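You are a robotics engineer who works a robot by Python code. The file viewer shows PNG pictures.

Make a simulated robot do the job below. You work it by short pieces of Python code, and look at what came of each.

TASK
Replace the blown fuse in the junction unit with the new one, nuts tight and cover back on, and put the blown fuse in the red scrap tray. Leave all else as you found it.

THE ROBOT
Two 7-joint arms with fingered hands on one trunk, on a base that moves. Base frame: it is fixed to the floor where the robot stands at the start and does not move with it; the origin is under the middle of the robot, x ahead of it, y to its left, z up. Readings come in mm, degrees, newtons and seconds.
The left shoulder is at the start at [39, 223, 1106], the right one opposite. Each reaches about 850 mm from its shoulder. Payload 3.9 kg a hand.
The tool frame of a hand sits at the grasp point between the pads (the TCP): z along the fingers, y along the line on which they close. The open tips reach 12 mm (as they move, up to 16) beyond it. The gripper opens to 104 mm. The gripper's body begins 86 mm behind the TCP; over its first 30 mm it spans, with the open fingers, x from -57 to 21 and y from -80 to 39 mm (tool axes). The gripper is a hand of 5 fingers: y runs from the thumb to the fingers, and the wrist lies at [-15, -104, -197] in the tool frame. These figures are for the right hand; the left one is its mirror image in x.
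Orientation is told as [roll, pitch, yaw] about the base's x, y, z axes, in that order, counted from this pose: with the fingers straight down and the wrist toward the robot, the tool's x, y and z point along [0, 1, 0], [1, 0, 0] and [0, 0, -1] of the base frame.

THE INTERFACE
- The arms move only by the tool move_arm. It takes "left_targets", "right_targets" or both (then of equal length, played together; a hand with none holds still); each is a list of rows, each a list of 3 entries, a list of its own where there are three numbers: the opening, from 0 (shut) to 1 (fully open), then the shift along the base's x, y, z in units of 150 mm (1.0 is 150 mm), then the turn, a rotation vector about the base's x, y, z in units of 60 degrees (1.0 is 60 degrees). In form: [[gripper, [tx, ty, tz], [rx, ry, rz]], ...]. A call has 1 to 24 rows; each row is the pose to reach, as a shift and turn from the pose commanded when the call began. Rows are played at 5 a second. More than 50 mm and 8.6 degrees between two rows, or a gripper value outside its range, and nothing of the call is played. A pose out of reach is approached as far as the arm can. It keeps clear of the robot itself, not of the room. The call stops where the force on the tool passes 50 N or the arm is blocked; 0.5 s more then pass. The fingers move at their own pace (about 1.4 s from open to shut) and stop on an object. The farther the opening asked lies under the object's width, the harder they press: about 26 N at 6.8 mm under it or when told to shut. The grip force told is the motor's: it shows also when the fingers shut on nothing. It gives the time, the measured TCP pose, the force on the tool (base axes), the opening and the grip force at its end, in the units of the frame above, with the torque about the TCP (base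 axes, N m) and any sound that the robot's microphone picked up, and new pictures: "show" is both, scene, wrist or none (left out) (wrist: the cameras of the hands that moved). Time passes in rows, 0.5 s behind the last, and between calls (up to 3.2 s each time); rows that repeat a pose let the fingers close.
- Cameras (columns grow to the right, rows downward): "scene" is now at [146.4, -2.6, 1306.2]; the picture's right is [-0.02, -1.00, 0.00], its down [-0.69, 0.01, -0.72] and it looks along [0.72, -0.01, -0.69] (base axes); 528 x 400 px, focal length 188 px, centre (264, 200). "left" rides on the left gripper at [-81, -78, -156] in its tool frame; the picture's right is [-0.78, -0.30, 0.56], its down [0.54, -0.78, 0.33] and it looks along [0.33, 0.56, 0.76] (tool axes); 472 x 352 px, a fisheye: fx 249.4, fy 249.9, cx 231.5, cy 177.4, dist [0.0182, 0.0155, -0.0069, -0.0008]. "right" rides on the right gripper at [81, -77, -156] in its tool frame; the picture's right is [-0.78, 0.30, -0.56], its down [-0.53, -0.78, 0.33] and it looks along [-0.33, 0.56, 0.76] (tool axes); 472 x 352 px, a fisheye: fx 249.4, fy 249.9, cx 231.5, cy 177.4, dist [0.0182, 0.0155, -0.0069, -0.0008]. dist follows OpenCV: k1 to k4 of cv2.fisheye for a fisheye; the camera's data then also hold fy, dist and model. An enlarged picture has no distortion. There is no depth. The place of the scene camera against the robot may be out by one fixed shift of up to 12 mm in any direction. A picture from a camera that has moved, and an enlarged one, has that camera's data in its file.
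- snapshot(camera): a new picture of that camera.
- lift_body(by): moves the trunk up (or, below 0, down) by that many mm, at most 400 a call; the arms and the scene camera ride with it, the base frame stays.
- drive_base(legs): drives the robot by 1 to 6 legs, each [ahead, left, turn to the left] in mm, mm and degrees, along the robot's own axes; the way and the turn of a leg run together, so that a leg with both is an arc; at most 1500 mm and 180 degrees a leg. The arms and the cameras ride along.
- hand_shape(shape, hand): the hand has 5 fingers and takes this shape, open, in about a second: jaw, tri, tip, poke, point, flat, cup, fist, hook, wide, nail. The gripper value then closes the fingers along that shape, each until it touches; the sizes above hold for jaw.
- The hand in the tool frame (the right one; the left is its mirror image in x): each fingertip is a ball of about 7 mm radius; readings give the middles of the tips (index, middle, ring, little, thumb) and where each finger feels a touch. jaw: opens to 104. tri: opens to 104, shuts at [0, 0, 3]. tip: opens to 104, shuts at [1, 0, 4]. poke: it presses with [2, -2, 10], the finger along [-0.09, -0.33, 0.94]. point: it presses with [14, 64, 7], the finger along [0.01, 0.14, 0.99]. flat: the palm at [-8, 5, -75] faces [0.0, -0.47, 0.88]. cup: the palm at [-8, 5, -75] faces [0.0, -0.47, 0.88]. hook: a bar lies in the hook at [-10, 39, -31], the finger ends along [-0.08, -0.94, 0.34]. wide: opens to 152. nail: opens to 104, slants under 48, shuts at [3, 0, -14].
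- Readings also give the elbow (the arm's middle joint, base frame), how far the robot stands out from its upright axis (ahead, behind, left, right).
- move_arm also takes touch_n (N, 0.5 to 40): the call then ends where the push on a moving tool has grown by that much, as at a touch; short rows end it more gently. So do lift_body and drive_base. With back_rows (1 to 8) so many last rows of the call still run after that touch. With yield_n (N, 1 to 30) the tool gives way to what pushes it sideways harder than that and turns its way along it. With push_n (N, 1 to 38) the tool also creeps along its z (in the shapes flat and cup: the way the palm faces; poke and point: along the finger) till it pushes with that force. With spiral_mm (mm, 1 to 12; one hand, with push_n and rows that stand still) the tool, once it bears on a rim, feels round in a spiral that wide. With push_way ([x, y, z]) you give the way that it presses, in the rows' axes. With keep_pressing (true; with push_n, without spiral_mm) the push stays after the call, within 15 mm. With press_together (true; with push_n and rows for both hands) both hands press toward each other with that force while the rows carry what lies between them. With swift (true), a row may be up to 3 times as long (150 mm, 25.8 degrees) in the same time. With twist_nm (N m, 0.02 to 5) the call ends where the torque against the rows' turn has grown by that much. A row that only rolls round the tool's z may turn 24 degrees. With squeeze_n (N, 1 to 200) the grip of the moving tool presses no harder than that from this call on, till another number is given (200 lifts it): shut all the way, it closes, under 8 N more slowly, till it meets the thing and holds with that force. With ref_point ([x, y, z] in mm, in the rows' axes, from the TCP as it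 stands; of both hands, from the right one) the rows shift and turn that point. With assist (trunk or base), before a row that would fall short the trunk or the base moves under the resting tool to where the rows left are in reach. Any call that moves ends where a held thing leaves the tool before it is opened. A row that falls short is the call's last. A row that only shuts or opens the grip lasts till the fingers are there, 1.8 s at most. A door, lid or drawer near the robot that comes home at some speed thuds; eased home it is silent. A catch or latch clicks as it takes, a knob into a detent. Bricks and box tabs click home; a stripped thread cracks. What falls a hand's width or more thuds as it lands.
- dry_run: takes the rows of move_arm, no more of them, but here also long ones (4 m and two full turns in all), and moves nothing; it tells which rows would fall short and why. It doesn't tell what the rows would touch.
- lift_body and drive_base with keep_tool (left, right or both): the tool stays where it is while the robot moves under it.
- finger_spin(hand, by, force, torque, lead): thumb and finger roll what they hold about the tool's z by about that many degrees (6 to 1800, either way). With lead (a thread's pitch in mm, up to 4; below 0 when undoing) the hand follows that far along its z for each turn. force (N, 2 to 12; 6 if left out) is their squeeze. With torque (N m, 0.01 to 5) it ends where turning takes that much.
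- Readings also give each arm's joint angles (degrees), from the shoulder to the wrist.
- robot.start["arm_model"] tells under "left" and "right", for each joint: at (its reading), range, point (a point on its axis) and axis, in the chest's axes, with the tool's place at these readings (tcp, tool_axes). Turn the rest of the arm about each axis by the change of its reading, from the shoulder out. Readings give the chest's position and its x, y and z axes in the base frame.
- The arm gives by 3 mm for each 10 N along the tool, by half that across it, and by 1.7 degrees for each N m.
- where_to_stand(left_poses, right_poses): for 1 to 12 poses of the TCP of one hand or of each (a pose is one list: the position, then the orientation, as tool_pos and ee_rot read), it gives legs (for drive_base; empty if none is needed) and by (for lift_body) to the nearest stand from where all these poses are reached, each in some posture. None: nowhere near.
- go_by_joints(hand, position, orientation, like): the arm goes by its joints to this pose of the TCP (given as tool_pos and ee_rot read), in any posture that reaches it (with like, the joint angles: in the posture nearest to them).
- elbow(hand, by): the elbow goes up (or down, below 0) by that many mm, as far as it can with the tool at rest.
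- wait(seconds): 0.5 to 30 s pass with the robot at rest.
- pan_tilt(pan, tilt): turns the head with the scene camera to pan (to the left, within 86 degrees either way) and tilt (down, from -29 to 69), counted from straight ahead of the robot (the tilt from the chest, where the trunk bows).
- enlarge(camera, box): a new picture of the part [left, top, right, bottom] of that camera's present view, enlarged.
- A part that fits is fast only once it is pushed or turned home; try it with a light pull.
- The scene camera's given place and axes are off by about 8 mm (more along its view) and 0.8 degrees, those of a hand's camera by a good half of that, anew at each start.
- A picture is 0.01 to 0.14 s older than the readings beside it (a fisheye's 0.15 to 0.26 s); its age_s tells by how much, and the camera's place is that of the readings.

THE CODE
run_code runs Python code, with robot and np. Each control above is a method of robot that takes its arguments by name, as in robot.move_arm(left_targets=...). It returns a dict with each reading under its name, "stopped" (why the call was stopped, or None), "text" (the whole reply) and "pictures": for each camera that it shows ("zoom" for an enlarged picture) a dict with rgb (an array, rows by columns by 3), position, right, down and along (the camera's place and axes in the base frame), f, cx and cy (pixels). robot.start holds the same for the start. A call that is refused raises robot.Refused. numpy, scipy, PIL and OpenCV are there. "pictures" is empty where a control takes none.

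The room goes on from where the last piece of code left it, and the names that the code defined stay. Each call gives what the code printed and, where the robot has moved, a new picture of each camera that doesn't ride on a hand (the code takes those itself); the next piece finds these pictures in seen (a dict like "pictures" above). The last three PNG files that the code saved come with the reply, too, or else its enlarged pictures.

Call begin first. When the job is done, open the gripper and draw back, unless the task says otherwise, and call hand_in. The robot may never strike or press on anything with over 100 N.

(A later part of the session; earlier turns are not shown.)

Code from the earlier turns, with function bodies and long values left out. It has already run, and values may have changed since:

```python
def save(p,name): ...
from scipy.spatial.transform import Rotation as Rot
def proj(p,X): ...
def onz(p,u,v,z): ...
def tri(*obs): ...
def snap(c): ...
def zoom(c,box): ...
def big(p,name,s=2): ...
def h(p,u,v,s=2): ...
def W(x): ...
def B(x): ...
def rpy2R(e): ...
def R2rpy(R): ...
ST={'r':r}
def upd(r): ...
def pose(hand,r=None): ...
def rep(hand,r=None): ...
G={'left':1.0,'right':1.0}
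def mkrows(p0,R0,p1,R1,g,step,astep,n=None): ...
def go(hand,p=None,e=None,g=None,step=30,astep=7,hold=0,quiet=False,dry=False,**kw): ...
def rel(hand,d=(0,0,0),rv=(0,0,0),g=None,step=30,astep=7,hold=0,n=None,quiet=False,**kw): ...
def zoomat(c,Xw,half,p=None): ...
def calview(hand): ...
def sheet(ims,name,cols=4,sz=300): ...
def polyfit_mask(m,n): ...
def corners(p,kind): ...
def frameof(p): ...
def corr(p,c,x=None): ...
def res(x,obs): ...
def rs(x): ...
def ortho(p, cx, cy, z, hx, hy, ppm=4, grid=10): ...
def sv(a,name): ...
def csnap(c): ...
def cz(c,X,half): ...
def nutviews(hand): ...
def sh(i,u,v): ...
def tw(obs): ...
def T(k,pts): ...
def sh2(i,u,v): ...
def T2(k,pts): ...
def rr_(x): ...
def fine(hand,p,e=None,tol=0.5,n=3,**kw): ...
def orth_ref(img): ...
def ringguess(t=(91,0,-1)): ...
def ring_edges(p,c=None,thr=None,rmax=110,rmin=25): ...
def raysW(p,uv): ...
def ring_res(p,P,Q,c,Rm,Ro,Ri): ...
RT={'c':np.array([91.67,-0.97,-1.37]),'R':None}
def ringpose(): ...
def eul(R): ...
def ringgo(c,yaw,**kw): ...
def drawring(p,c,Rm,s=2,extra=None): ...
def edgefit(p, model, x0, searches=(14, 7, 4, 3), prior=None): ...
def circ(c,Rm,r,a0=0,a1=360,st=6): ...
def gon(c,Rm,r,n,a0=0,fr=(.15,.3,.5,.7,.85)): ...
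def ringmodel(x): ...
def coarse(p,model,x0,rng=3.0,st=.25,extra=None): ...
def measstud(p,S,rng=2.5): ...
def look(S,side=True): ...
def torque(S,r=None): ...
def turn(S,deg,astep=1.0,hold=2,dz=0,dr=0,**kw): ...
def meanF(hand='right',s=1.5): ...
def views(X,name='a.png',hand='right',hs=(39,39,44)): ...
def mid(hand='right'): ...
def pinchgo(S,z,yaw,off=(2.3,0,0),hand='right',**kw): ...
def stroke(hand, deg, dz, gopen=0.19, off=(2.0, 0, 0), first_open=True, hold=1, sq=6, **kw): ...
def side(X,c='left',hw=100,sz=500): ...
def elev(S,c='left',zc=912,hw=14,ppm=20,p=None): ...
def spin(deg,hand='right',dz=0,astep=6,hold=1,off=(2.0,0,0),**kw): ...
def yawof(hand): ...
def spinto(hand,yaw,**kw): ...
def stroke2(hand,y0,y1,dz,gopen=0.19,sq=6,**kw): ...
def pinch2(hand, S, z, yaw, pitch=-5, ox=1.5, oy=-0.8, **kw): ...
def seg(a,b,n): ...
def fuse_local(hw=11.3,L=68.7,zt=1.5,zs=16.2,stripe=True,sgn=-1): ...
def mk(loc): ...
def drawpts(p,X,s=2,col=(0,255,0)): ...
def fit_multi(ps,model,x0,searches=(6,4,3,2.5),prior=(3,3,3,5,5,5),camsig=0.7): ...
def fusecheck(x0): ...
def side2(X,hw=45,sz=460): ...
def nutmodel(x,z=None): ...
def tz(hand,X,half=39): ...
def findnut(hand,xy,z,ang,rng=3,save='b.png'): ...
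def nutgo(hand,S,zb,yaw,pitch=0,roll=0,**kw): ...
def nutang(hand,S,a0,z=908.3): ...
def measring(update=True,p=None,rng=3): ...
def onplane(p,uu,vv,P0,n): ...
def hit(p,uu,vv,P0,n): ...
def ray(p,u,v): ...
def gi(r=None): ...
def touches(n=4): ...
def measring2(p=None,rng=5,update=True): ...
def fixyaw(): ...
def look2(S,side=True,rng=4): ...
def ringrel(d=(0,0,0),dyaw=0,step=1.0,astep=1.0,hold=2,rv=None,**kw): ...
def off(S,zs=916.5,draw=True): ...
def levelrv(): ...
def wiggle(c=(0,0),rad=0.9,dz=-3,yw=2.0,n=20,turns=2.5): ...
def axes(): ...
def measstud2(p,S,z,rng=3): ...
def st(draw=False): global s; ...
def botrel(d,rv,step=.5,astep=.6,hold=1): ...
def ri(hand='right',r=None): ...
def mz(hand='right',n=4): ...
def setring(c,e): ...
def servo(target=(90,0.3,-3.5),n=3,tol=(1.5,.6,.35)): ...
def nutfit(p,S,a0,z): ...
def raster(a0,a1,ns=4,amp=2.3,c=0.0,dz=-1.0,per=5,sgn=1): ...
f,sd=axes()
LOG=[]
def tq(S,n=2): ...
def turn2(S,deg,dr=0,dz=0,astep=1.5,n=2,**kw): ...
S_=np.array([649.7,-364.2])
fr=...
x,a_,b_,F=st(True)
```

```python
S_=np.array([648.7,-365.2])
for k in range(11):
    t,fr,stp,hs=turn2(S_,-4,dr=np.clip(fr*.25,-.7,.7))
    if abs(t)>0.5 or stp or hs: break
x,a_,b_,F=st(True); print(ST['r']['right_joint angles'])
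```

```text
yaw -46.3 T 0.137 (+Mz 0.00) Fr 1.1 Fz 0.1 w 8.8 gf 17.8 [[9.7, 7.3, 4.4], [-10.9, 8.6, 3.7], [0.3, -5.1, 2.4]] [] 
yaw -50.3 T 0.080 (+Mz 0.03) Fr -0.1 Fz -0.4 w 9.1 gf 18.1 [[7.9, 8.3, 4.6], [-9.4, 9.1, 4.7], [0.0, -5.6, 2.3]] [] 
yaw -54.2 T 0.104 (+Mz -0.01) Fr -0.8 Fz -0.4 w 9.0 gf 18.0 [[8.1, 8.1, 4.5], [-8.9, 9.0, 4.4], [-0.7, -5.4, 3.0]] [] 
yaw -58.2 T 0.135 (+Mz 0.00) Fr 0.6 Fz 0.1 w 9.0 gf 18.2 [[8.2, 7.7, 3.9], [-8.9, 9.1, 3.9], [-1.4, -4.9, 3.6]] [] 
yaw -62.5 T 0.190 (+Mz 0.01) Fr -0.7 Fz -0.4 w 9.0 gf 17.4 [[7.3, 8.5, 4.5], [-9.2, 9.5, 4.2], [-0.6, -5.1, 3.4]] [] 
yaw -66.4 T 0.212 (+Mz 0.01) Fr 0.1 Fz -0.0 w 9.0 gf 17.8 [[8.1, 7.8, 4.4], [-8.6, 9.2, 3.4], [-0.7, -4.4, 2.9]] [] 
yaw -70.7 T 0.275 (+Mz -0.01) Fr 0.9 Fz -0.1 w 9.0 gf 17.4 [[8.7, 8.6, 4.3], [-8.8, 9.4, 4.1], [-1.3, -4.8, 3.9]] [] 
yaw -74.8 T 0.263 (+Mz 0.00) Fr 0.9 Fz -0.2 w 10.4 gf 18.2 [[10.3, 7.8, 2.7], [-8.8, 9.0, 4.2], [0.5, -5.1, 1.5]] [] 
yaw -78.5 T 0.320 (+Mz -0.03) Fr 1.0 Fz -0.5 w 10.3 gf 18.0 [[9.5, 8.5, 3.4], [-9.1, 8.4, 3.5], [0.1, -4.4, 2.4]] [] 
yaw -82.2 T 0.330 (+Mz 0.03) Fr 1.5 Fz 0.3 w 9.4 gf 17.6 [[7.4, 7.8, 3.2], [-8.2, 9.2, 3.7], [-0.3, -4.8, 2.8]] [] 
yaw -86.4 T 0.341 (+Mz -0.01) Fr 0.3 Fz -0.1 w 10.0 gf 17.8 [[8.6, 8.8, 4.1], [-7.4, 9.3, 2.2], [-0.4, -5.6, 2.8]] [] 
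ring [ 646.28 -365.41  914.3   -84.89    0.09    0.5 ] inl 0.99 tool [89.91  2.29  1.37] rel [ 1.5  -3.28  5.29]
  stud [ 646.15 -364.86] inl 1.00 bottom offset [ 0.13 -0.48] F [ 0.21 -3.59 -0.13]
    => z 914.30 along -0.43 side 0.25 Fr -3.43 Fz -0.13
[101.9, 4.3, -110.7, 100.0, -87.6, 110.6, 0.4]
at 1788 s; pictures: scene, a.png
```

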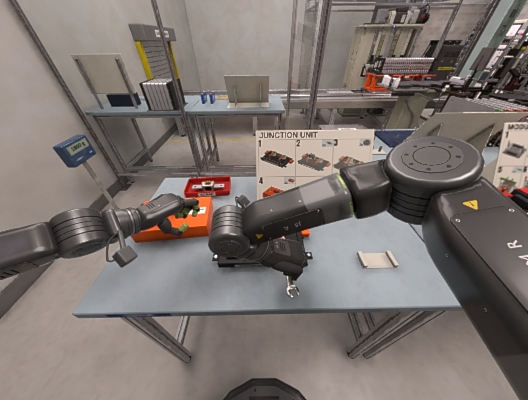

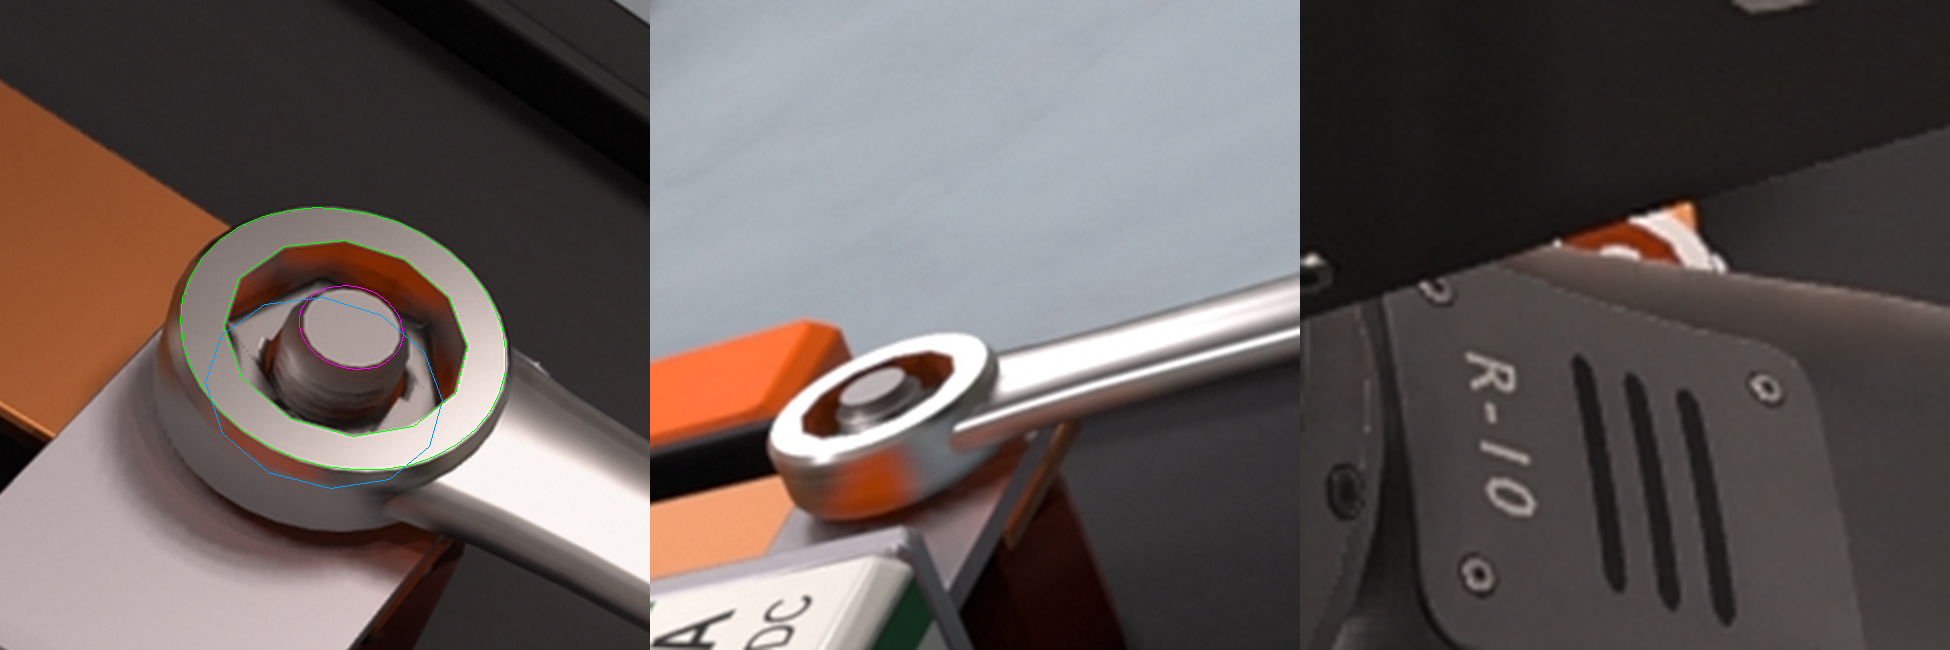

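```python
S_=np.array([646.8,-365.0])
t,fr,stp,hs=turn2(S_,4.5,dr=np.clip(fr*.25,-.7,.7))
for k in range(3):
    if abs(t)<0.035 and abs(fr)<0.6: break
    t,fr,stp,hs=turn2(S_,np.clip(t*18,-1.5,1.5) if abs(t)>=.035 else 0.01,dr=np.clip(fr*.25,-.7,.7))
def lift_step(dz,roll,amp=0.8,yw=1.0,n=8,da=0):
    # raise the hand, turning it about its own point so that the ring end rises, with a small yaw dither about the ring
    p,R=pose('right'); v=R@RT['c']; v[2]=0; f,sd=axes(); rows=[]
    for k in range(1,n+1):
        y=yw*np.sin(2*np.pi*k/(n/2)); Rz=Rot.from_euler('z',y,degrees=True)
        d=v-Rz.apply(v)+np.array([0,0,dz*k/n])+f*da*k/n
        rv=(Rz*Rot.from_rotvec(sd*roll*k/n,degrees=True)).as_rotvec(degrees=True)
        rows.append([G['right'],(B(d)/150).tolist(),(B(rv)/60).tolist()])
    return upd(robot.move_arm(right_targets=rows+[rows[-1]],show='none'))
f,sd=axes(); s=S_.copy()
x,a_,b_,F=st(False)
r=lift_step(2.5,1.5)
x,a_,b_,F=st(True); gi()
```

```text
yaw -82.1 T 0.001 (+Mz -0.03) Fr 0.7 Fz -0.8 w 9.6 gf 18.2 [[8.7, 6.8, 2.6], [-7.5, 8.3, 2.8], [0.5, -6.0, 2.2]] [] 
yaw -82.1 T 0.010 (+Mz -0.03) Fr 0.4 Fz -0.9 w 9.6 gf 18.1 [[8.4, 6.7, 3.5], [-8.1, 8.2, 2.8], [0.0, -5.9, 3.3]] [] 
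ring [ 647.37 -366.27  914.84  -81.02    0.02   -1.97] inl 0.97 tool [89.43  2.63  1.79] rel [ 1.07 -3.49  3.09]
  stud [ 647.34 -366.3 ] inl 1.00 bottom offset [ 0.09 -0.26] F [-0.18 -0.61 -0.89]
    => z 914.84 along 0.04 side 0.27 Fr -0.27 Fz -0.89
ring [ 646.83 -365.76  919.68  -81.66    1.53   -1.47] inl 0.99 tool [89.59  2.75  2.16] rel [ 0.41 -3.63  3.37]
  stud [ 647.18 -365.8 ] inl 0.96 bottom offset [-0.09 -0.16] F [ 0.16 -0.39 -0.61]
    => z 919.68 along -0.12 side 0.14 Fr 0.10 Fz -0.61
stop None w 9.6 gf 18.3 [[8.2, 11.8, 4.6], [-8.0, 12.4, 3.9], [0.1, -11.0, 3.5]] ['right_touch: [[8.0, 6.5, 2.9], [-7.8, 8.1, 2.7], -, -, [-0.1, -5.5, 3.1]]']
at 1795 s; pictures: scene, a.png
```

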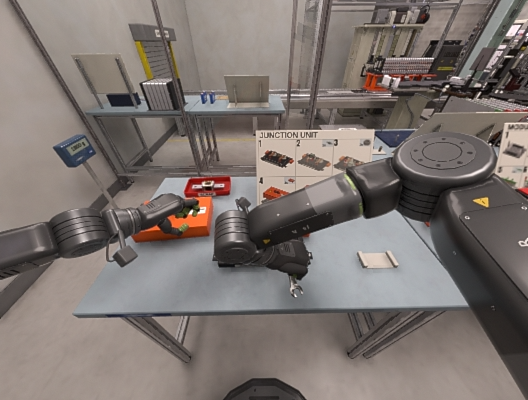

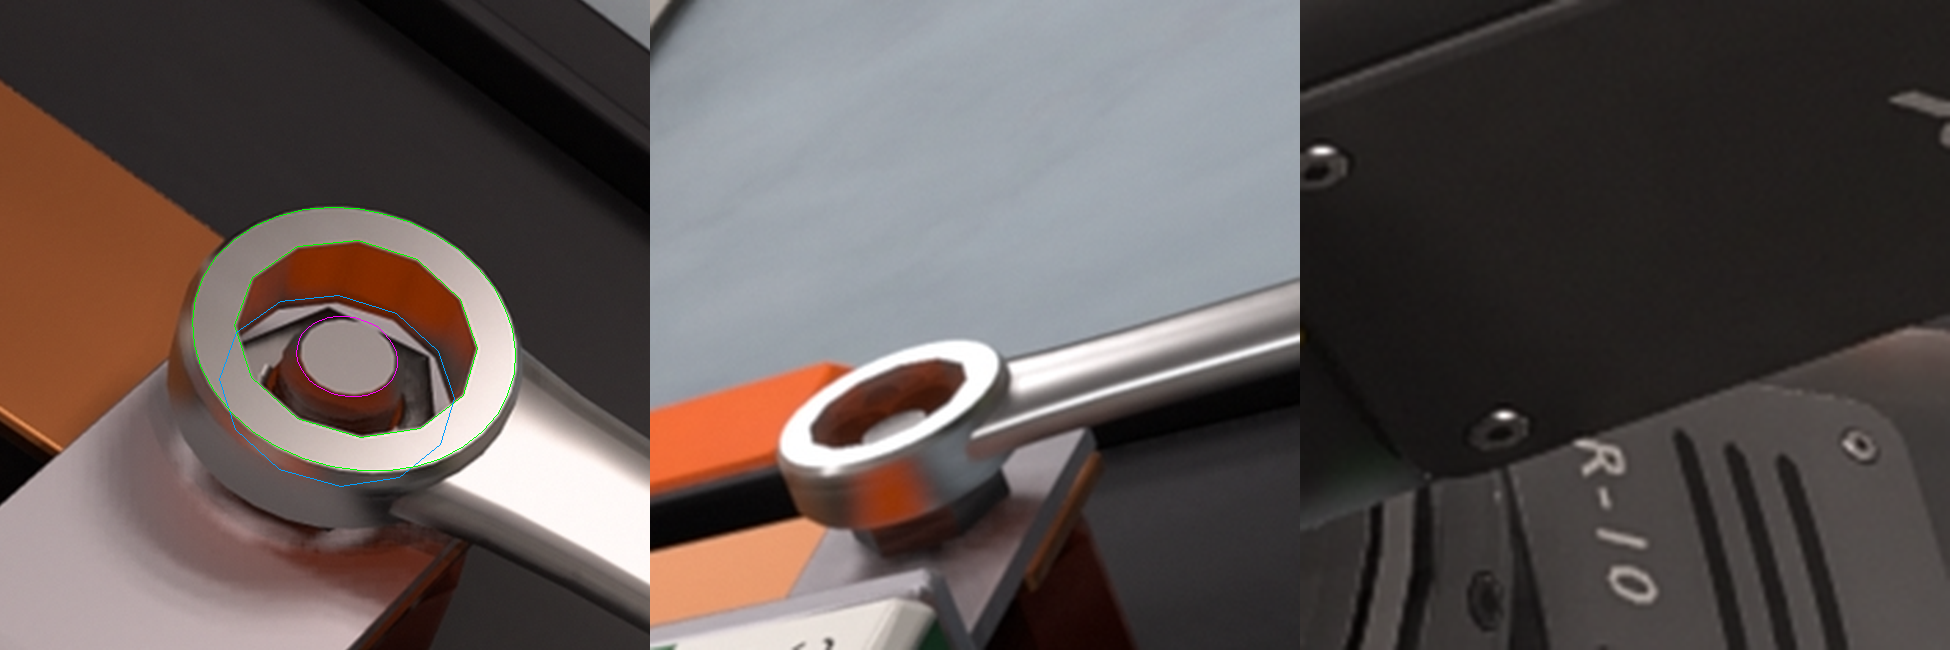

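```python
r=ringrel([0,0,10],0,step=3,hold=0)
r=ringrel([0,0,0],60,astep=5,hold=0); gi()
if not r['stopped']:
    ringgo([660,-370,930],38,dry=True)
    r=ringgo([662,-370,930],-22,step=6,astep=3,hold=2); gi()
    upd(robot.wait(seconds=.5)); p,x=measring2(rng=5)
    xn=nutfit(p,[649.5,-364.5],8,910.4); s,q_=measstud2(p,xn[:2],916.5); print(s,q_)
    sv(drawring(p,*ringpose(),2,[*s,916.5]),'a.png'); sv(ortho(p,649,-364,910.4,12,12,20,5),'b.png')
```

```text
stop None w 8.6 gf 17.0 [[9.9, 12.4, 3.5], [-9.0, 13.4, 3.5], [0.3, -11.0, 1.8]] ['right_touch: [[9.5, 7.8, 3.7], [-9.4, 8.9, 4.5], -, -, [-1.0, -5.7, 3.3]]']
every row is in reach
right fingertips at the last pose, as now bent (base frame): [[828.0, -96.0, 924.0], [845.0, -104.0, 923.0], [853.0, -132.0, 990.0], [863.0, -139.0, 994.0], [826.0, -121.0, 924.0]]
right t 1800.3 p [ 624.5  -454.01  926.6 ] rpy [  3.3  -3.1 -22.5] F [ 0.07 -0.58 -0.8 ] M [0.02 0.04 0.  ] w 8.6 gf 17.3 stop None
    right_touch: [[10.1, 7.9, 3.4], [-9.2, 8.8, 4.8], -, -, [0.1, -6.0, 3.3]]
    right joints allow a turn about the tool's z of: [280.0, -60.0]
stop None w 8.6 gf 17.3 [[9.9, 12.4, 3.5], [-9.0, 13.4, 3.5], [0.3, -11.0, 1.8]] ['right_touch: [[10.1, 7.9, 3.4], [-9.2, 8.8, 4.8], -, -, [0.1, -6.0, 3.3]]']
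ring [ 659.17 -370.67  930.12  -19.9    -0.11    1.47] inl 1.00 tool [90.02  0.57  1.59] rel [ 2.71 -3.26  4.73]
nut [ 649.75 -365.36   11.36] q 0.86
[ 649.36 -365.08] 0.8888888888888888
at 1801 s; pictures: scene, a.png, b.png
```

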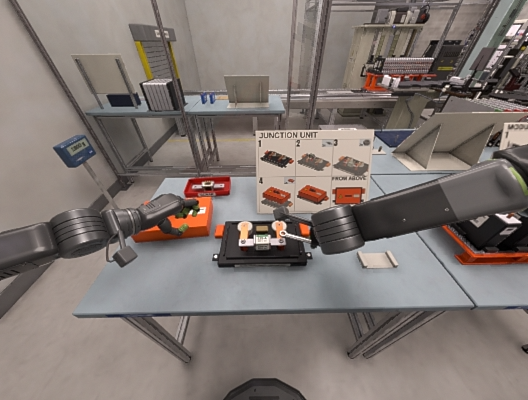

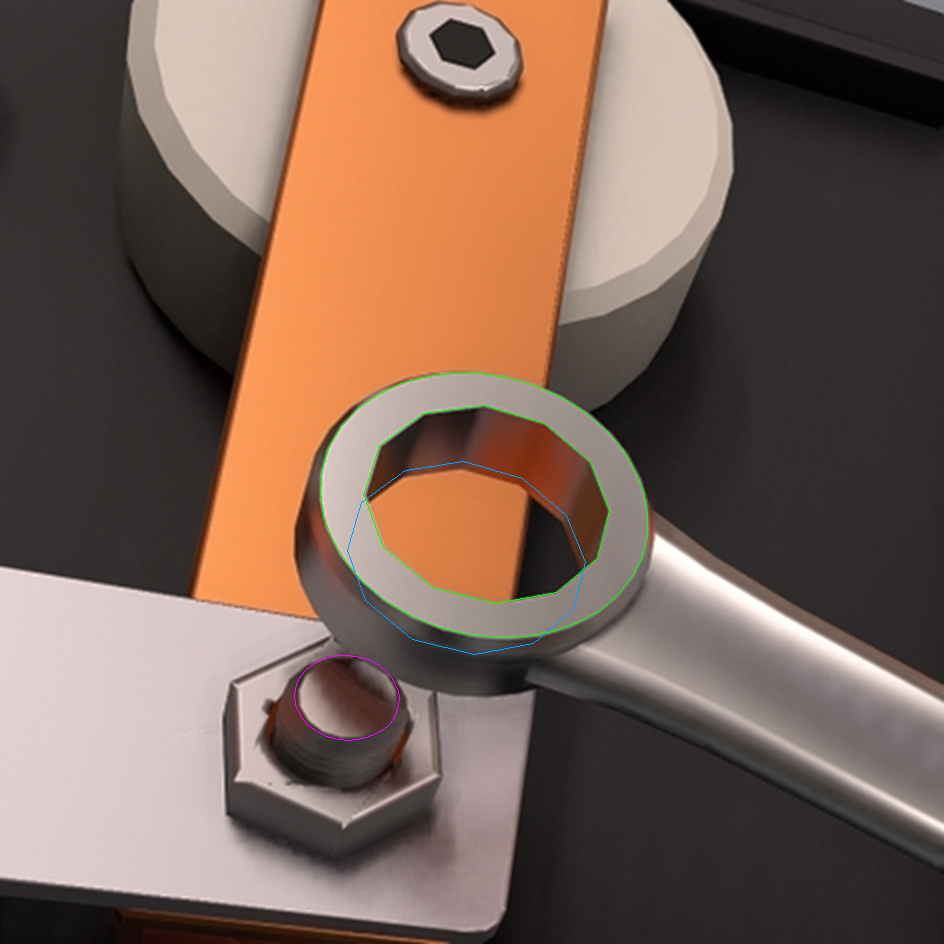

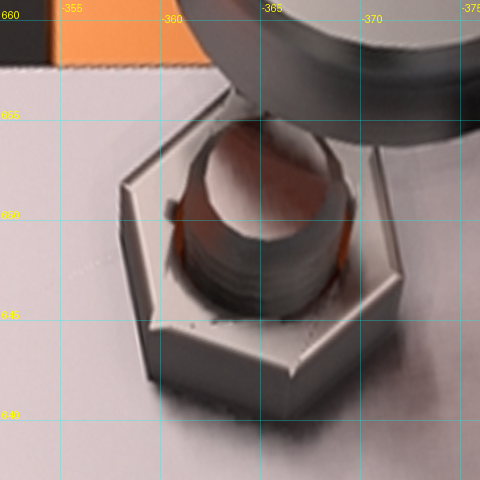

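```python
def seat(S,yaw,zc=919.4,tries=3):
    global s,f,sd
    s=np.array(S,float)
    r=ringgo([*S,zc+9],yaw,step=5,astep=2,quiet=True)
    if r['stopped']: gi(); return False
    r=ringrel([0,0,-7],0,step=2,hold=1); f,sd=axes()
    upd(robot.wait(seconds=.5)); measring2(rng=5); s=ringpose()[0][:2].copy()
    x,a_,b_,F=st(False)
    if max(abs(a_),abs(b_))>3: st(True); return False
    r=ringrel((0.5-a_)*f-b_*sd,rv=levelrv()+[0,0,np.clip(yaw-x[3],-2,2)],step=.5,astep=.7,hold=1)
    r=ringrel([0,0,-(x[2]-zc)-2.5],0,step=1,hold=1)
    x,a_,b_,F=st(False)
    for k in range(tries):
        if x[2]<zc-1.8 or r['stopped']: break
        r=raster(0,-0.7 if a_>0 else 0.7,c=-b_*.7,dz=-0.8,amp=1.8)
        x,a_,b_,F=st(False)
    ok=x[2]<zc-1.8
    if ok:
        r=ringrel([0,0,-min(3.5,max(0.5,x[2]-(zc-6)))],0,step=.8,hold=1)
    x,a_,b_,F=st(True); gi(); return ok
print(seat([649.4,-365.0],-18.6))
```

```text
ring [ 650.85 -364.    919.41  -20.     -0.61   -0.03] inl 0.98 tool [88.97  3.3   2.32] rel [ 1.15 -3.92  4.64]
ring [ 651.06 -363.94  919.28  -20.75   -0.65    0.13] inl 0.98 tool [89.08  3.45  2.57] rel [ 0.41 -4.02  4.75]
  stud [ 647.53 -362.88] inl 0.84 bottom offset [ 3.48 -1.15] F [ 0.01 -0.07 -0.73]
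    => z 919.28 along 0.01 side 3.67 Fr -0.06 Fz -0.73
ring [ 651.07 -364.02  919.36  -20.67   -0.66   -0.03] inl 0.97 tool [89.03  3.39  2.49] rel [ 0.48 -4.03  4.59]
  stud [ 647.54 -362.97] inl 0.91 bottom offset [ 3.5  -1.15] F [-0.39 -0.1  -0.66]
    => z 919.36 along 0.01 side 3.68 Fr -0.22 Fz -0.66
False
at 1804 s; pictures: scene, a.png
```

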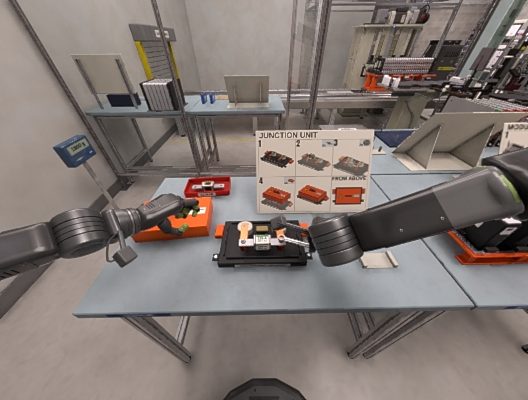

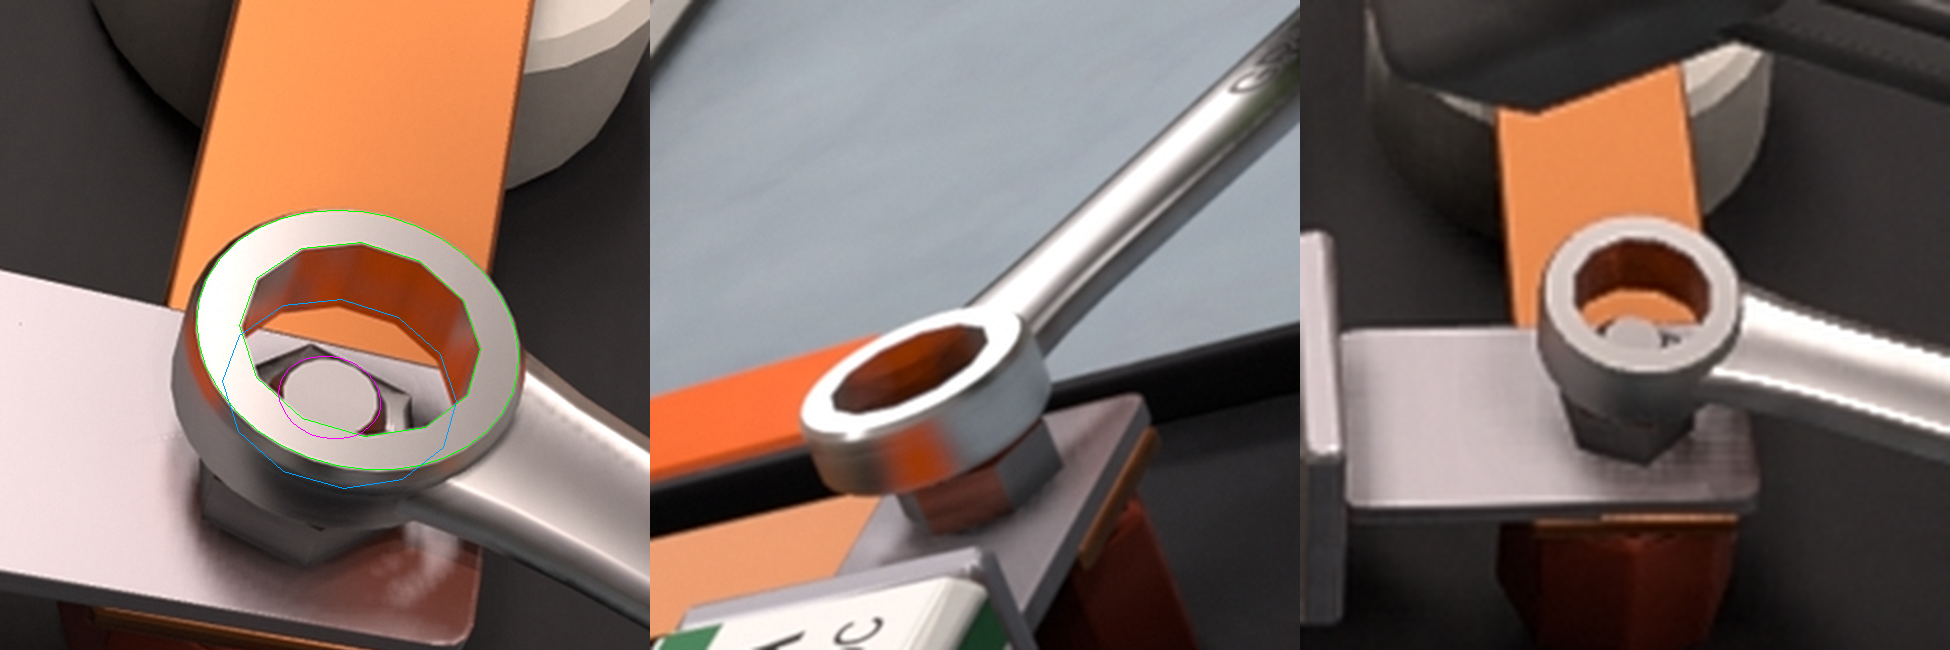

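```python
def seat2(yaw,zc=919.2,tries=3):
    global s,f,sd
    f,sd=axes(); x,a_,b_,F=st(False)
    if max(abs(a_),abs(b_))>4.2: st(True); return False
    r=ringrel((0.5-a_)*f-b_*sd*.85,rv=levelrv()+[0,0,np.clip(yaw-x[3],-2,2)],step=.6,astep=.7,hold=1)
    r=ringrel([0,0,-(x[2]-zc)-2.5],0,step=1,hold=1)
    x,a_,b_,F=st(False)
    for k in range(tries):
        if x[2]<zc-1.8 or r['stopped']: break
        r=raster(0,-0.7-max(0,a_-.6) if a_>0 else 0.7+max(0,-a_-.6),c=-b_*.7,dz=-0.8,amp=1.8)
        x,a_,b_,F=st(False)
    ok=x[2]<zc-1.8
    if ok:
        r=ringrel([0,0,-min(3.5,max(0.5,x[2]-(zc-6)))],0,step=.8,hold=1)
    x,a_,b_,F=st(True); gi(); return ok
print(seat2(-18.6))
```

```text
ring [ 651.17 -363.96  919.1   -20.52   -0.73   -0.04] inl 0.99 tool [89.1   3.55  2.77] rel [ 0.64 -4.09  4.6 ]
  stud [ 647.51 -362.88] inl 0.91 bottom offset [ 3.63 -1.18] F [ 0.24 -0.04 -0.39]
    => z 919.10 along 0.18 side 3.81 Fr 0.04 Fz -0.39
ring [ 643.96 -363.22  923.58  -15.25    3.98   -1.9 ] inl 0.89 tool [89.27 -0.79 -2.94] rel [3.81 0.11 2.98]
  stud [ 648.92 -363.75] inl 0.93 bottom offset [-4.52  1.03] F [ 0.12  0.13 -0.63]
    => z 923.58 along -0.63 side -4.60 Fr 0.17 Fz -0.63
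ring [ 651.23 -365.42  919.16  -18.83    0.93   -1.72] inl 1.00 tool [89.27  3.25  1.43] rel [ 0.49 -3.23  2.92]
  stud [ 649.11 -364.8 ] inl 1.00 bottom offset [ 2.41 -0.57] F [-0.21  0.09 -0.55]
    => z 919.16 along 0.32 side 2.46 Fr 0.01 Fz -0.55
ring [ 647.16 -365.72  919.22  -17.32    1.35   -1.21] inl 0.99 tool [88.87  1.3   0.27] rel [ 1.97 -2.69  3.54]
  stud [ 648.74 -365.71] inl 1.00 bottom offset [-1.35  0.13] F [-0.02  0.5  -0.76]
    => z 919.22 along -0.35 side -1.31 Fr 0.46 Fz -0.76
ring [ 650.37 -364.77  916.27  -17.54    0.95   -1.07] inl 1.00 tool [88.91  2.17  1.2 ] rel [ 1.78 -3.1   3.66]
  stud [ 649.43 -364.69] inl 0.96 bottom offset [1.13 0.02] F [-0.07 -0.43 -0.88]
    => z 916.27 along 0.42 side 1.05 Fr -0.43 Fz -0.88
ring [ 649.57 -365.18  915.3   -17.68    0.96   -1.09] inl 0.93 tool [89.04  2.32  0.64] rel [ 1.54 -3.01  3.62]
  stud [ 649.54 -365.1 ] inl 1.00 bottom offset [0.23 0.01] F [-0.33 -0.49 -0.73]
    => z 915.30 along 0.09 side 0.21 Fr -0.57 Fz -0.73
stop None w 9.2 gf 18.6 [[8.9, 12.3, 4.8], [-9.6, 13.5, 3.8], [-0.5, -9.7, 1.8]] ['right_touch: [[9.9, 8.7, 3.0], [-10.0, 8.7, 3.9], -, -, [-0.4, -6.6, 3.2]]']
True
at 1825 s; pictures: scene, a.png
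```

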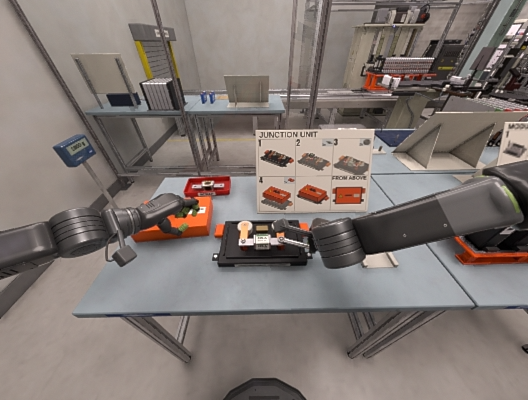

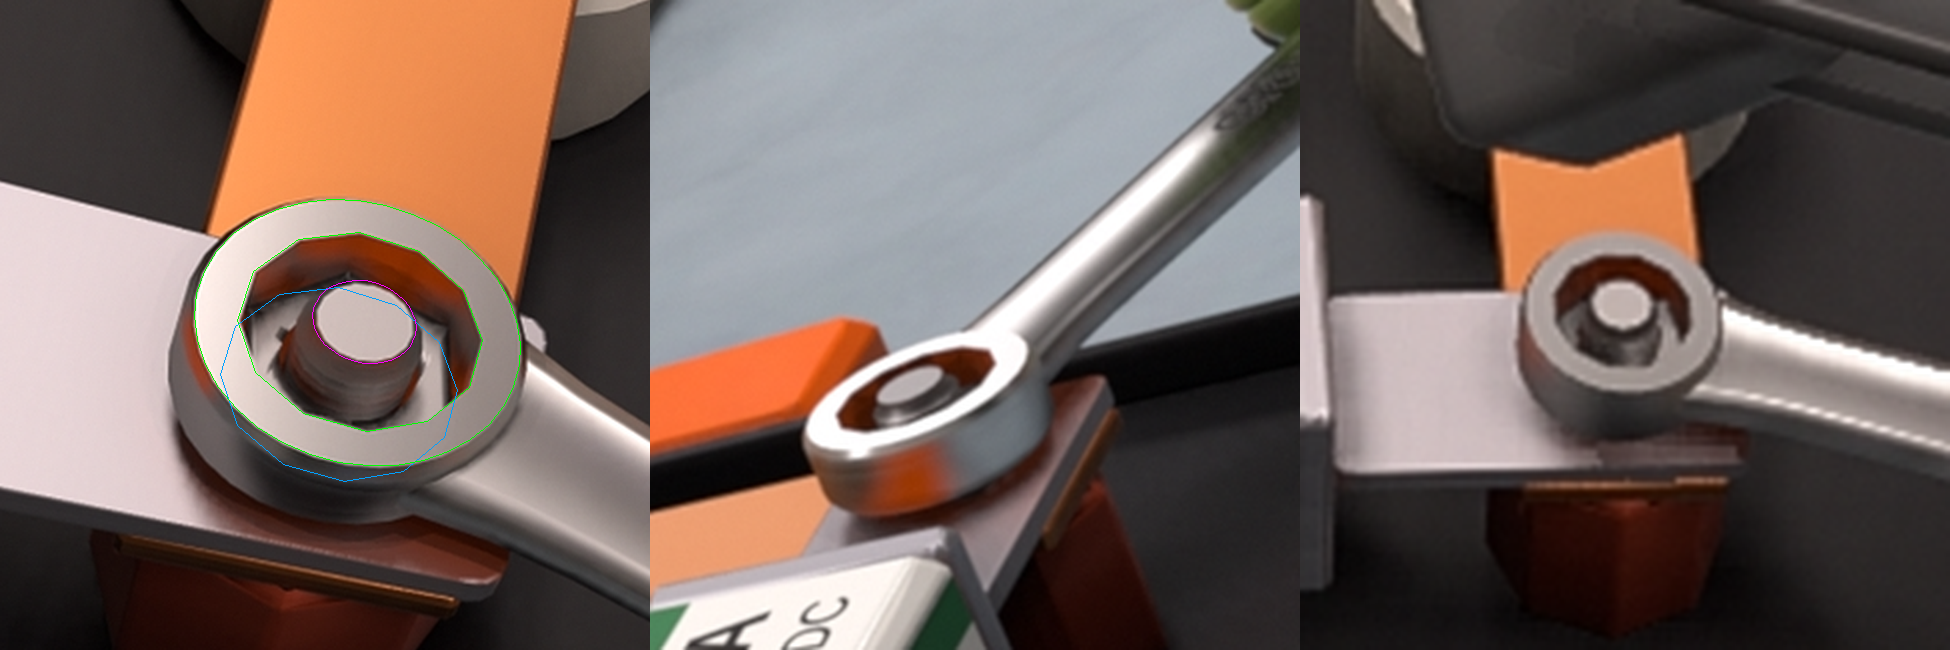

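```python
S_=np.array([649.3,-364.9]); fr=0; LOG2=[]
for k in range(9):
    t,fr,stp,hs=turn2(S_,-4,dr=np.clip(fr*.25,-.7,.7),n=3); LOG2.append(LOG[-1])
    if abs(t)>0.65 or stp or hs: break
x,a_,b_,F=st(True)
```

```text
yaw -23.1 T 0.000 (+Mz 0.01) Fr 0.4 Fz -0.7 w 9.2 gf 17.8 [[9.3, 8.1, 2.8], [-10.1, 8.9, 3.7], [0.1, -5.5, 2.6]] [] 
yaw -27.5 T 0.259 (+Mz 0.02) Fr 0.9 Fz -0.0 w 8.2 gf 16.3 [[7.5, 7.4, 4.3], [-8.1, 9.5, 4.8], [-0.7, -5.0, 2.7]] [] 
yaw -31.0 T 0.324 (+Mz 0.03) Fr 1.2 Fz 0.3 w 8.3 gf 15.9 [[7.6, 9.1, 4.1], [-8.0, 9.4, 4.0], [-0.1, -4.6, 2.9]] [] 
yaw -35.4 T 0.320 (+Mz 0.03) Fr 0.8 Fz 0.4 w 8.8 gf 17.1 [[7.8, 8.5, 3.9], [-7.8, 10.2, 4.5], [0.7, -5.0, 2.5]] [] 
yaw -39.2 T 0.307 (+Mz 0.05) Fr 0.5 Fz 0.3 w 9.5 gf 18.1 [[7.7, 8.4, 3.7], [-7.6, 9.4, 3.2], [-0.6, -4.5, 3.6]] [] 
yaw -43.4 T 0.347 (+Mz 0.05) Fr 1.6 Fz 0.2 w 9.5 gf 18.6 [[8.0, 7.4, 3.7], [-8.0, 10.3, 3.6], [0.6, -5.3, 3.1]] [] 
yaw -47.4 T 0.370 (+Mz 0.07) Fr 0.7 Fz 1.0 w 9.4 gf 17.5 [[10.0, 7.6, 3.9], [-10.3, 9.8, 4.4], [0.1, -4.7, 3.0]] [] 
yaw -51.3 T 0.424 (+Mz 0.02) Fr 0.2 Fz 0.7 w 9.0 gf 18.0 [[9.9, 8.1, 3.9], [-10.4, 9.5, 4.0], [0.1, -5.7, 2.4]] [] 
yaw -55.3 T 0.414 (+Mz 0.04) Fr 0.5 Fz 0.9 w 9.6 gf 18.1 [[7.4, 9.1, 3.7], [-9.9, 9.7, 3.2], [0.5, -4.6, 3.2]] [] 
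ring [ 649.09 -365.19  913.08  -52.44    0.64   -0.05] inl 0.95 tool [88.99  0.64  2.64] rel [ 2.81 -3.41  4.96]
  stud [ 648.4  -364.46] inl 1.00 bottom offset [ 0.77 -0.67] F [ 2.66 -4.11  0.2 ]
    => z 913.08 along -0.36 side 0.96 Fr -2.91 Fz 0.20
at 1850 s; pictures: scene, a.png
```

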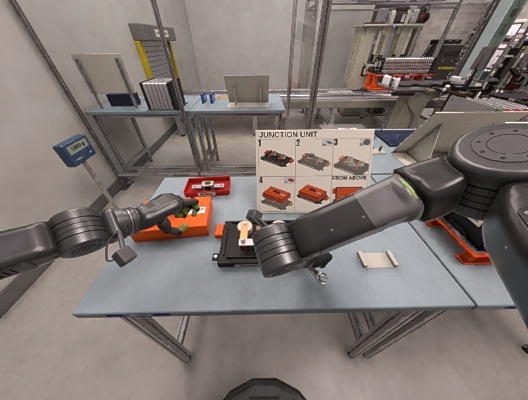

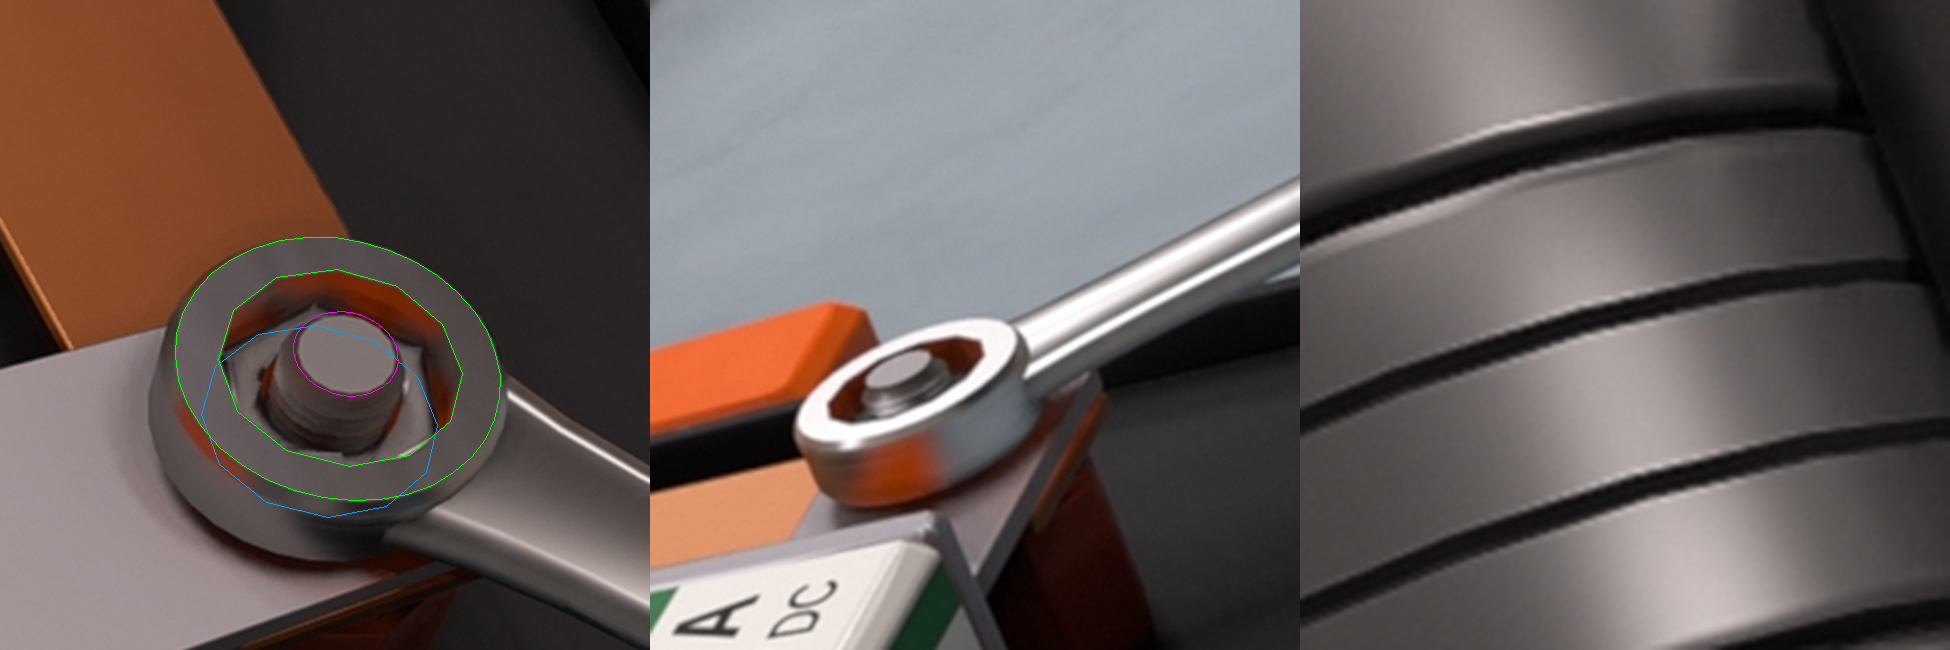

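```python
S_=np.array([648.3,-364.8])
for k in range(8):
    t,fr,stp,hs=turn2(S_+np.array([-.2,-.05])*k,-4,dr=np.clip(fr*.25,-.7,.7),n=3,dz=0.25 if k<3 else 0); LOG2.append(LOG[-1])
    if abs(t)>0.85 or stp or hs: break
x,a_,b_,F=st(True); print(ST['r']['right_joint angles'])
```

```text
yaw -59.5 T 0.467 (+Mz 0.02) Fr -0.4 Fz 0.4 w 9.6 gf 17.8 [[8.5, 8.6, 4.6], [-9.0, 10.8, 3.1], [-0.3, -5.3, 2.7]] [] 
yaw -63.2 T 0.484 (+Mz 0.04) Fr -0.5 Fz -0.1 w 10.3 gf 17.6 [[8.1, 7.4, 2.6], [-10.7, 9.4, 3.2], [-0.3, -5.2, 2.4]] [] 
yaw -67.5 T 0.479 (+Mz -0.06) Fr 1.6 Fz -0.0 w 9.6 gf 17.8 [[10.1, 9.1, 4.1], [-9.1, 9.9, 4.5], [0.2, -3.5, 2.6]] [] 
yaw -71.3 T 0.514 (+Mz 0.03) Fr 1.3 Fz 0.3 w 9.5 gf 18.6 [[8.1, 9.1, 3.5], [-7.9, 10.0, 4.3], [1.7, -4.6, 2.9]] [] 
yaw -75.4 T 0.515 (+Mz 0.08) Fr 0.7 Fz 0.0 w 9.4 gf 18.4 [[9.3, 9.2, 3.6], [-9.1, 9.5, 4.5], [-0.4, -4.3, 2.2]] [] 
yaw -79.2 T 0.421 (+Mz 0.06) Fr -0.7 Fz 0.1 w 9.4 gf 18.0 [[8.9, 9.0, 3.6], [-8.5, 9.7, 3.8], [0.1, -4.4, 3.2]] [] 
yaw -83.3 T 0.604 (+Mz 0.04) Fr 0.3 Fz 0.5 w 9.4 gf 17.9 [[9.5, 9.0, 3.2], [-9.0, 10.0, 4.1], [0.1, -3.9, 2.8]] [] 
yaw -87.3 T 0.652 (+Mz 0.06) Fr -0.0 Fz 0.3 w 9.4 gf 17.7 [[8.3, 8.6, 4.2], [-9.7, 9.6, 4.0], [-0.5, -4.3, 4.3]] [] 
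ring [ 646.68 -365.22  913.51  -83.06    0.08    0.38] inl 0.96 tool [89.08 -0.37  2.21] rel [ 4.23 -3.65  5.57]
  stud [ 646.51 -364.48] inl 1.00 bottom offset [ 0.17 -0.68] F [ 0.26 -7.46  0.23]
    => z 913.51 along -0.58 side 0.40 Fr -6.89 Fz 0.23
[100.2, 4.5, -109.6, 99.6, -88.8, 112.0, 1.4]
at 1873 s; pictures: scene, a.png
```

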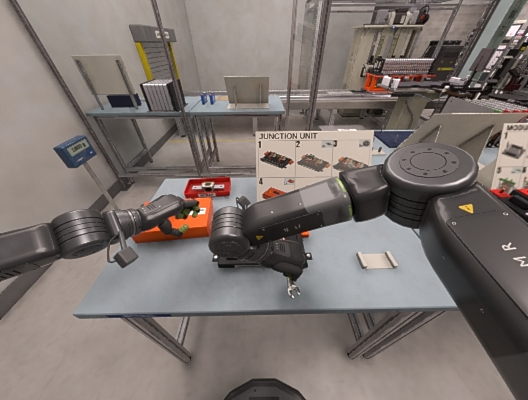

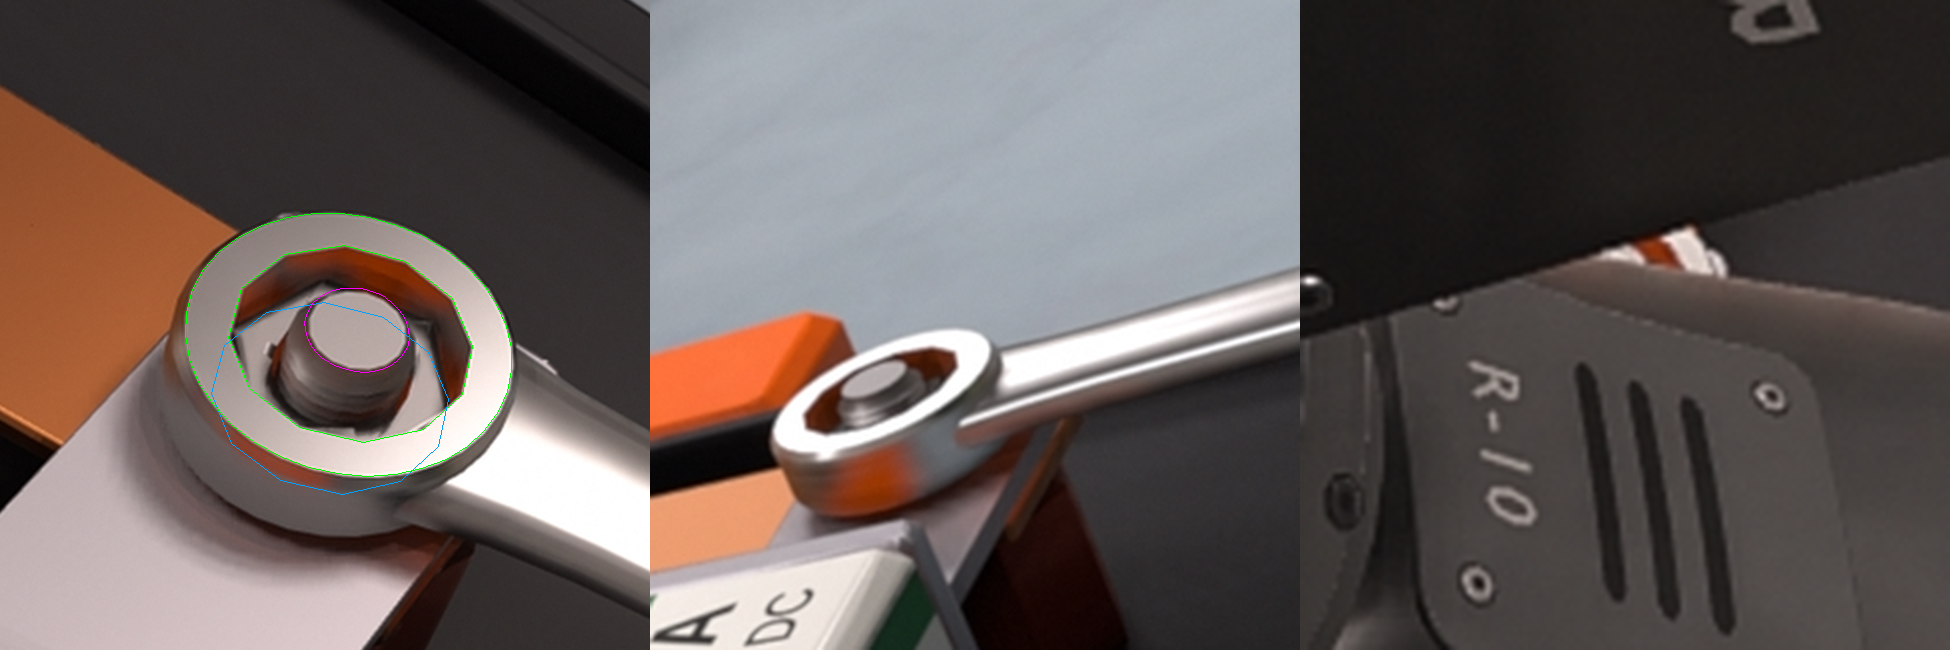

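```python
def unseat(S,back=5):
    global s,f,sd
    t,fr,stp,hs=turn2(S,back)
    for k in range(4):
        if abs(t)<0.04 and abs(fr)<0.7: break
        t,fr,stp,hs=turn2(S,np.clip(t*14,-1.5,2.5) if abs(t)>=.04 else 0.01,dr=np.clip(fr*.25,-.7,.7))
    f,sd=axes(); s=np.array(S,float)
    for k in range(3):
        r=lift_step(2.6,1.5 if k<2 else 0.5)
        x,a_,b_,F=st(True)
        if x[2]>918.6 or r['stopped']: break
    gi(); return x[2]>918.6 and not r['stopped']
ok=unseat(np.array([646.8,-364.9]),5.5); print(ok)
if ok:
    r=ringrel([0,0,11],0,step=3,hold=0)
    r=ringrel([0,0,0],60,astep=5,hold=0); gi()
    if not r['stopped']:
        r=ringgo([662,-370,930],40,step=8,astep=5,hold=2); gi()
        upd(robot.wait(seconds=.5)); p,x=measring2(rng=5)
        xn=nutfit(p,[649.5,-363.5],10,910.4); s,q_=measstud2(p,xn[:2],916.5); print(s,q_)
        sv(drawring(p,*ringpose(),2,[*s,916.5]),'a.png'); sv(ortho(p,649,-364,910.4,12,12,20,5),'b.png')
```

```text
yaw -81.8 T -0.010 (+Mz 0.04) Fr 0.1 Fz -0.5 w 8.6 gf 17.6 [[9.9, 6.2, 4.2], [-9.8, 8.3, 3.7], [0.3, -5.4, 3.3]] [] 
ring [ 646.99 -366.57  912.09  -80.54   -1.22   -1.12] inl 0.93 tool [88.97  1.76  7.6 ] rel [ 1.36 -6.61  3.41]
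  stud [ 646.25 -365.28] inl 1.00 bottom offset [ 0.58 -1.49] F [-0.08  0.31 -0.6 ]
    => z 912.09 along 0.25 side 1.58 Fr -0.01 Fz -0.60
ring [ 646.99 -365.93  920.93  -80.3     2.05   -1.37] inl 0.97 tool [89.13  1.55  3.92] rel [ 1.74 -4.9   3.44]
  stud [ 646.22 -365.34] inl 0.91 bottom offset [ 1.11 -0.74] F [ 0.05 -0.45 -0.49]
    => z 920.93 along 0.93 side 0.97 Fr -0.05 Fz -0.49
stop None w 9.4 gf 18.2 [[9.3, 11.4, 3.4], [-8.4, 11.6, 4.4], [0.4, -11.3, 3.5]] ['right_touch: [[9.1, 7.1, 3.8], [-9.6, 8.0, 2.6], -, -, [-0.2, -6.7, 3.0]]']
True
stop None w 9.3 gf 18.3 [[9.3, 11.4, 3.4], [-8.4, 11.6, 4.4], [-1.2, -10.0, 3.1]] ['right_touch: [[8.9, 6.9, 4.3], [-8.3, 7.7, 2.6], -, -, [-0.6, -5.9, 3.1]]']
right t 1887.2 p [ 714.21 -439.77  925.7 ] rpy [ 5.5 -3.4 38.3] F [-0.03 -0.31 -0.4 ] M [ 0.04 -0.03  0.02] w 8.6 gf 17.0 stop None
    right_touch: [[9.2, 7.0, 4.1], [-8.8, 8.1, 4.8], -, -, [-0.2, -5.3, 3.8]]
    right joints allow a turn about the tool's z of: [0.0, 0.0]
stop None w 8.6 gf 17.0 [[9.3, 11.4, 3.4], [-8.0, 12.6, 4.3], [-0.5, -10.8, 3.0]] ['right_touch: [[9.2, 7.0, 4.1], [-8.8, 8.1, 4.8], -, -, [-0.2, -5.3, 3.8]]']
ring [ 658.31 -369.91  928.68   40.98   -0.08    0.17] inl 0.99 tool [89.5  -0.49  5.29] rel [ 2.79 -5.41  3.73]
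nut [ 646.27 -366.3    11.15] q 0.88
[ 645.71 -368.6 ] 0.6666666666666666
at 1888 s; pictures: scene, a.png, b.png
```

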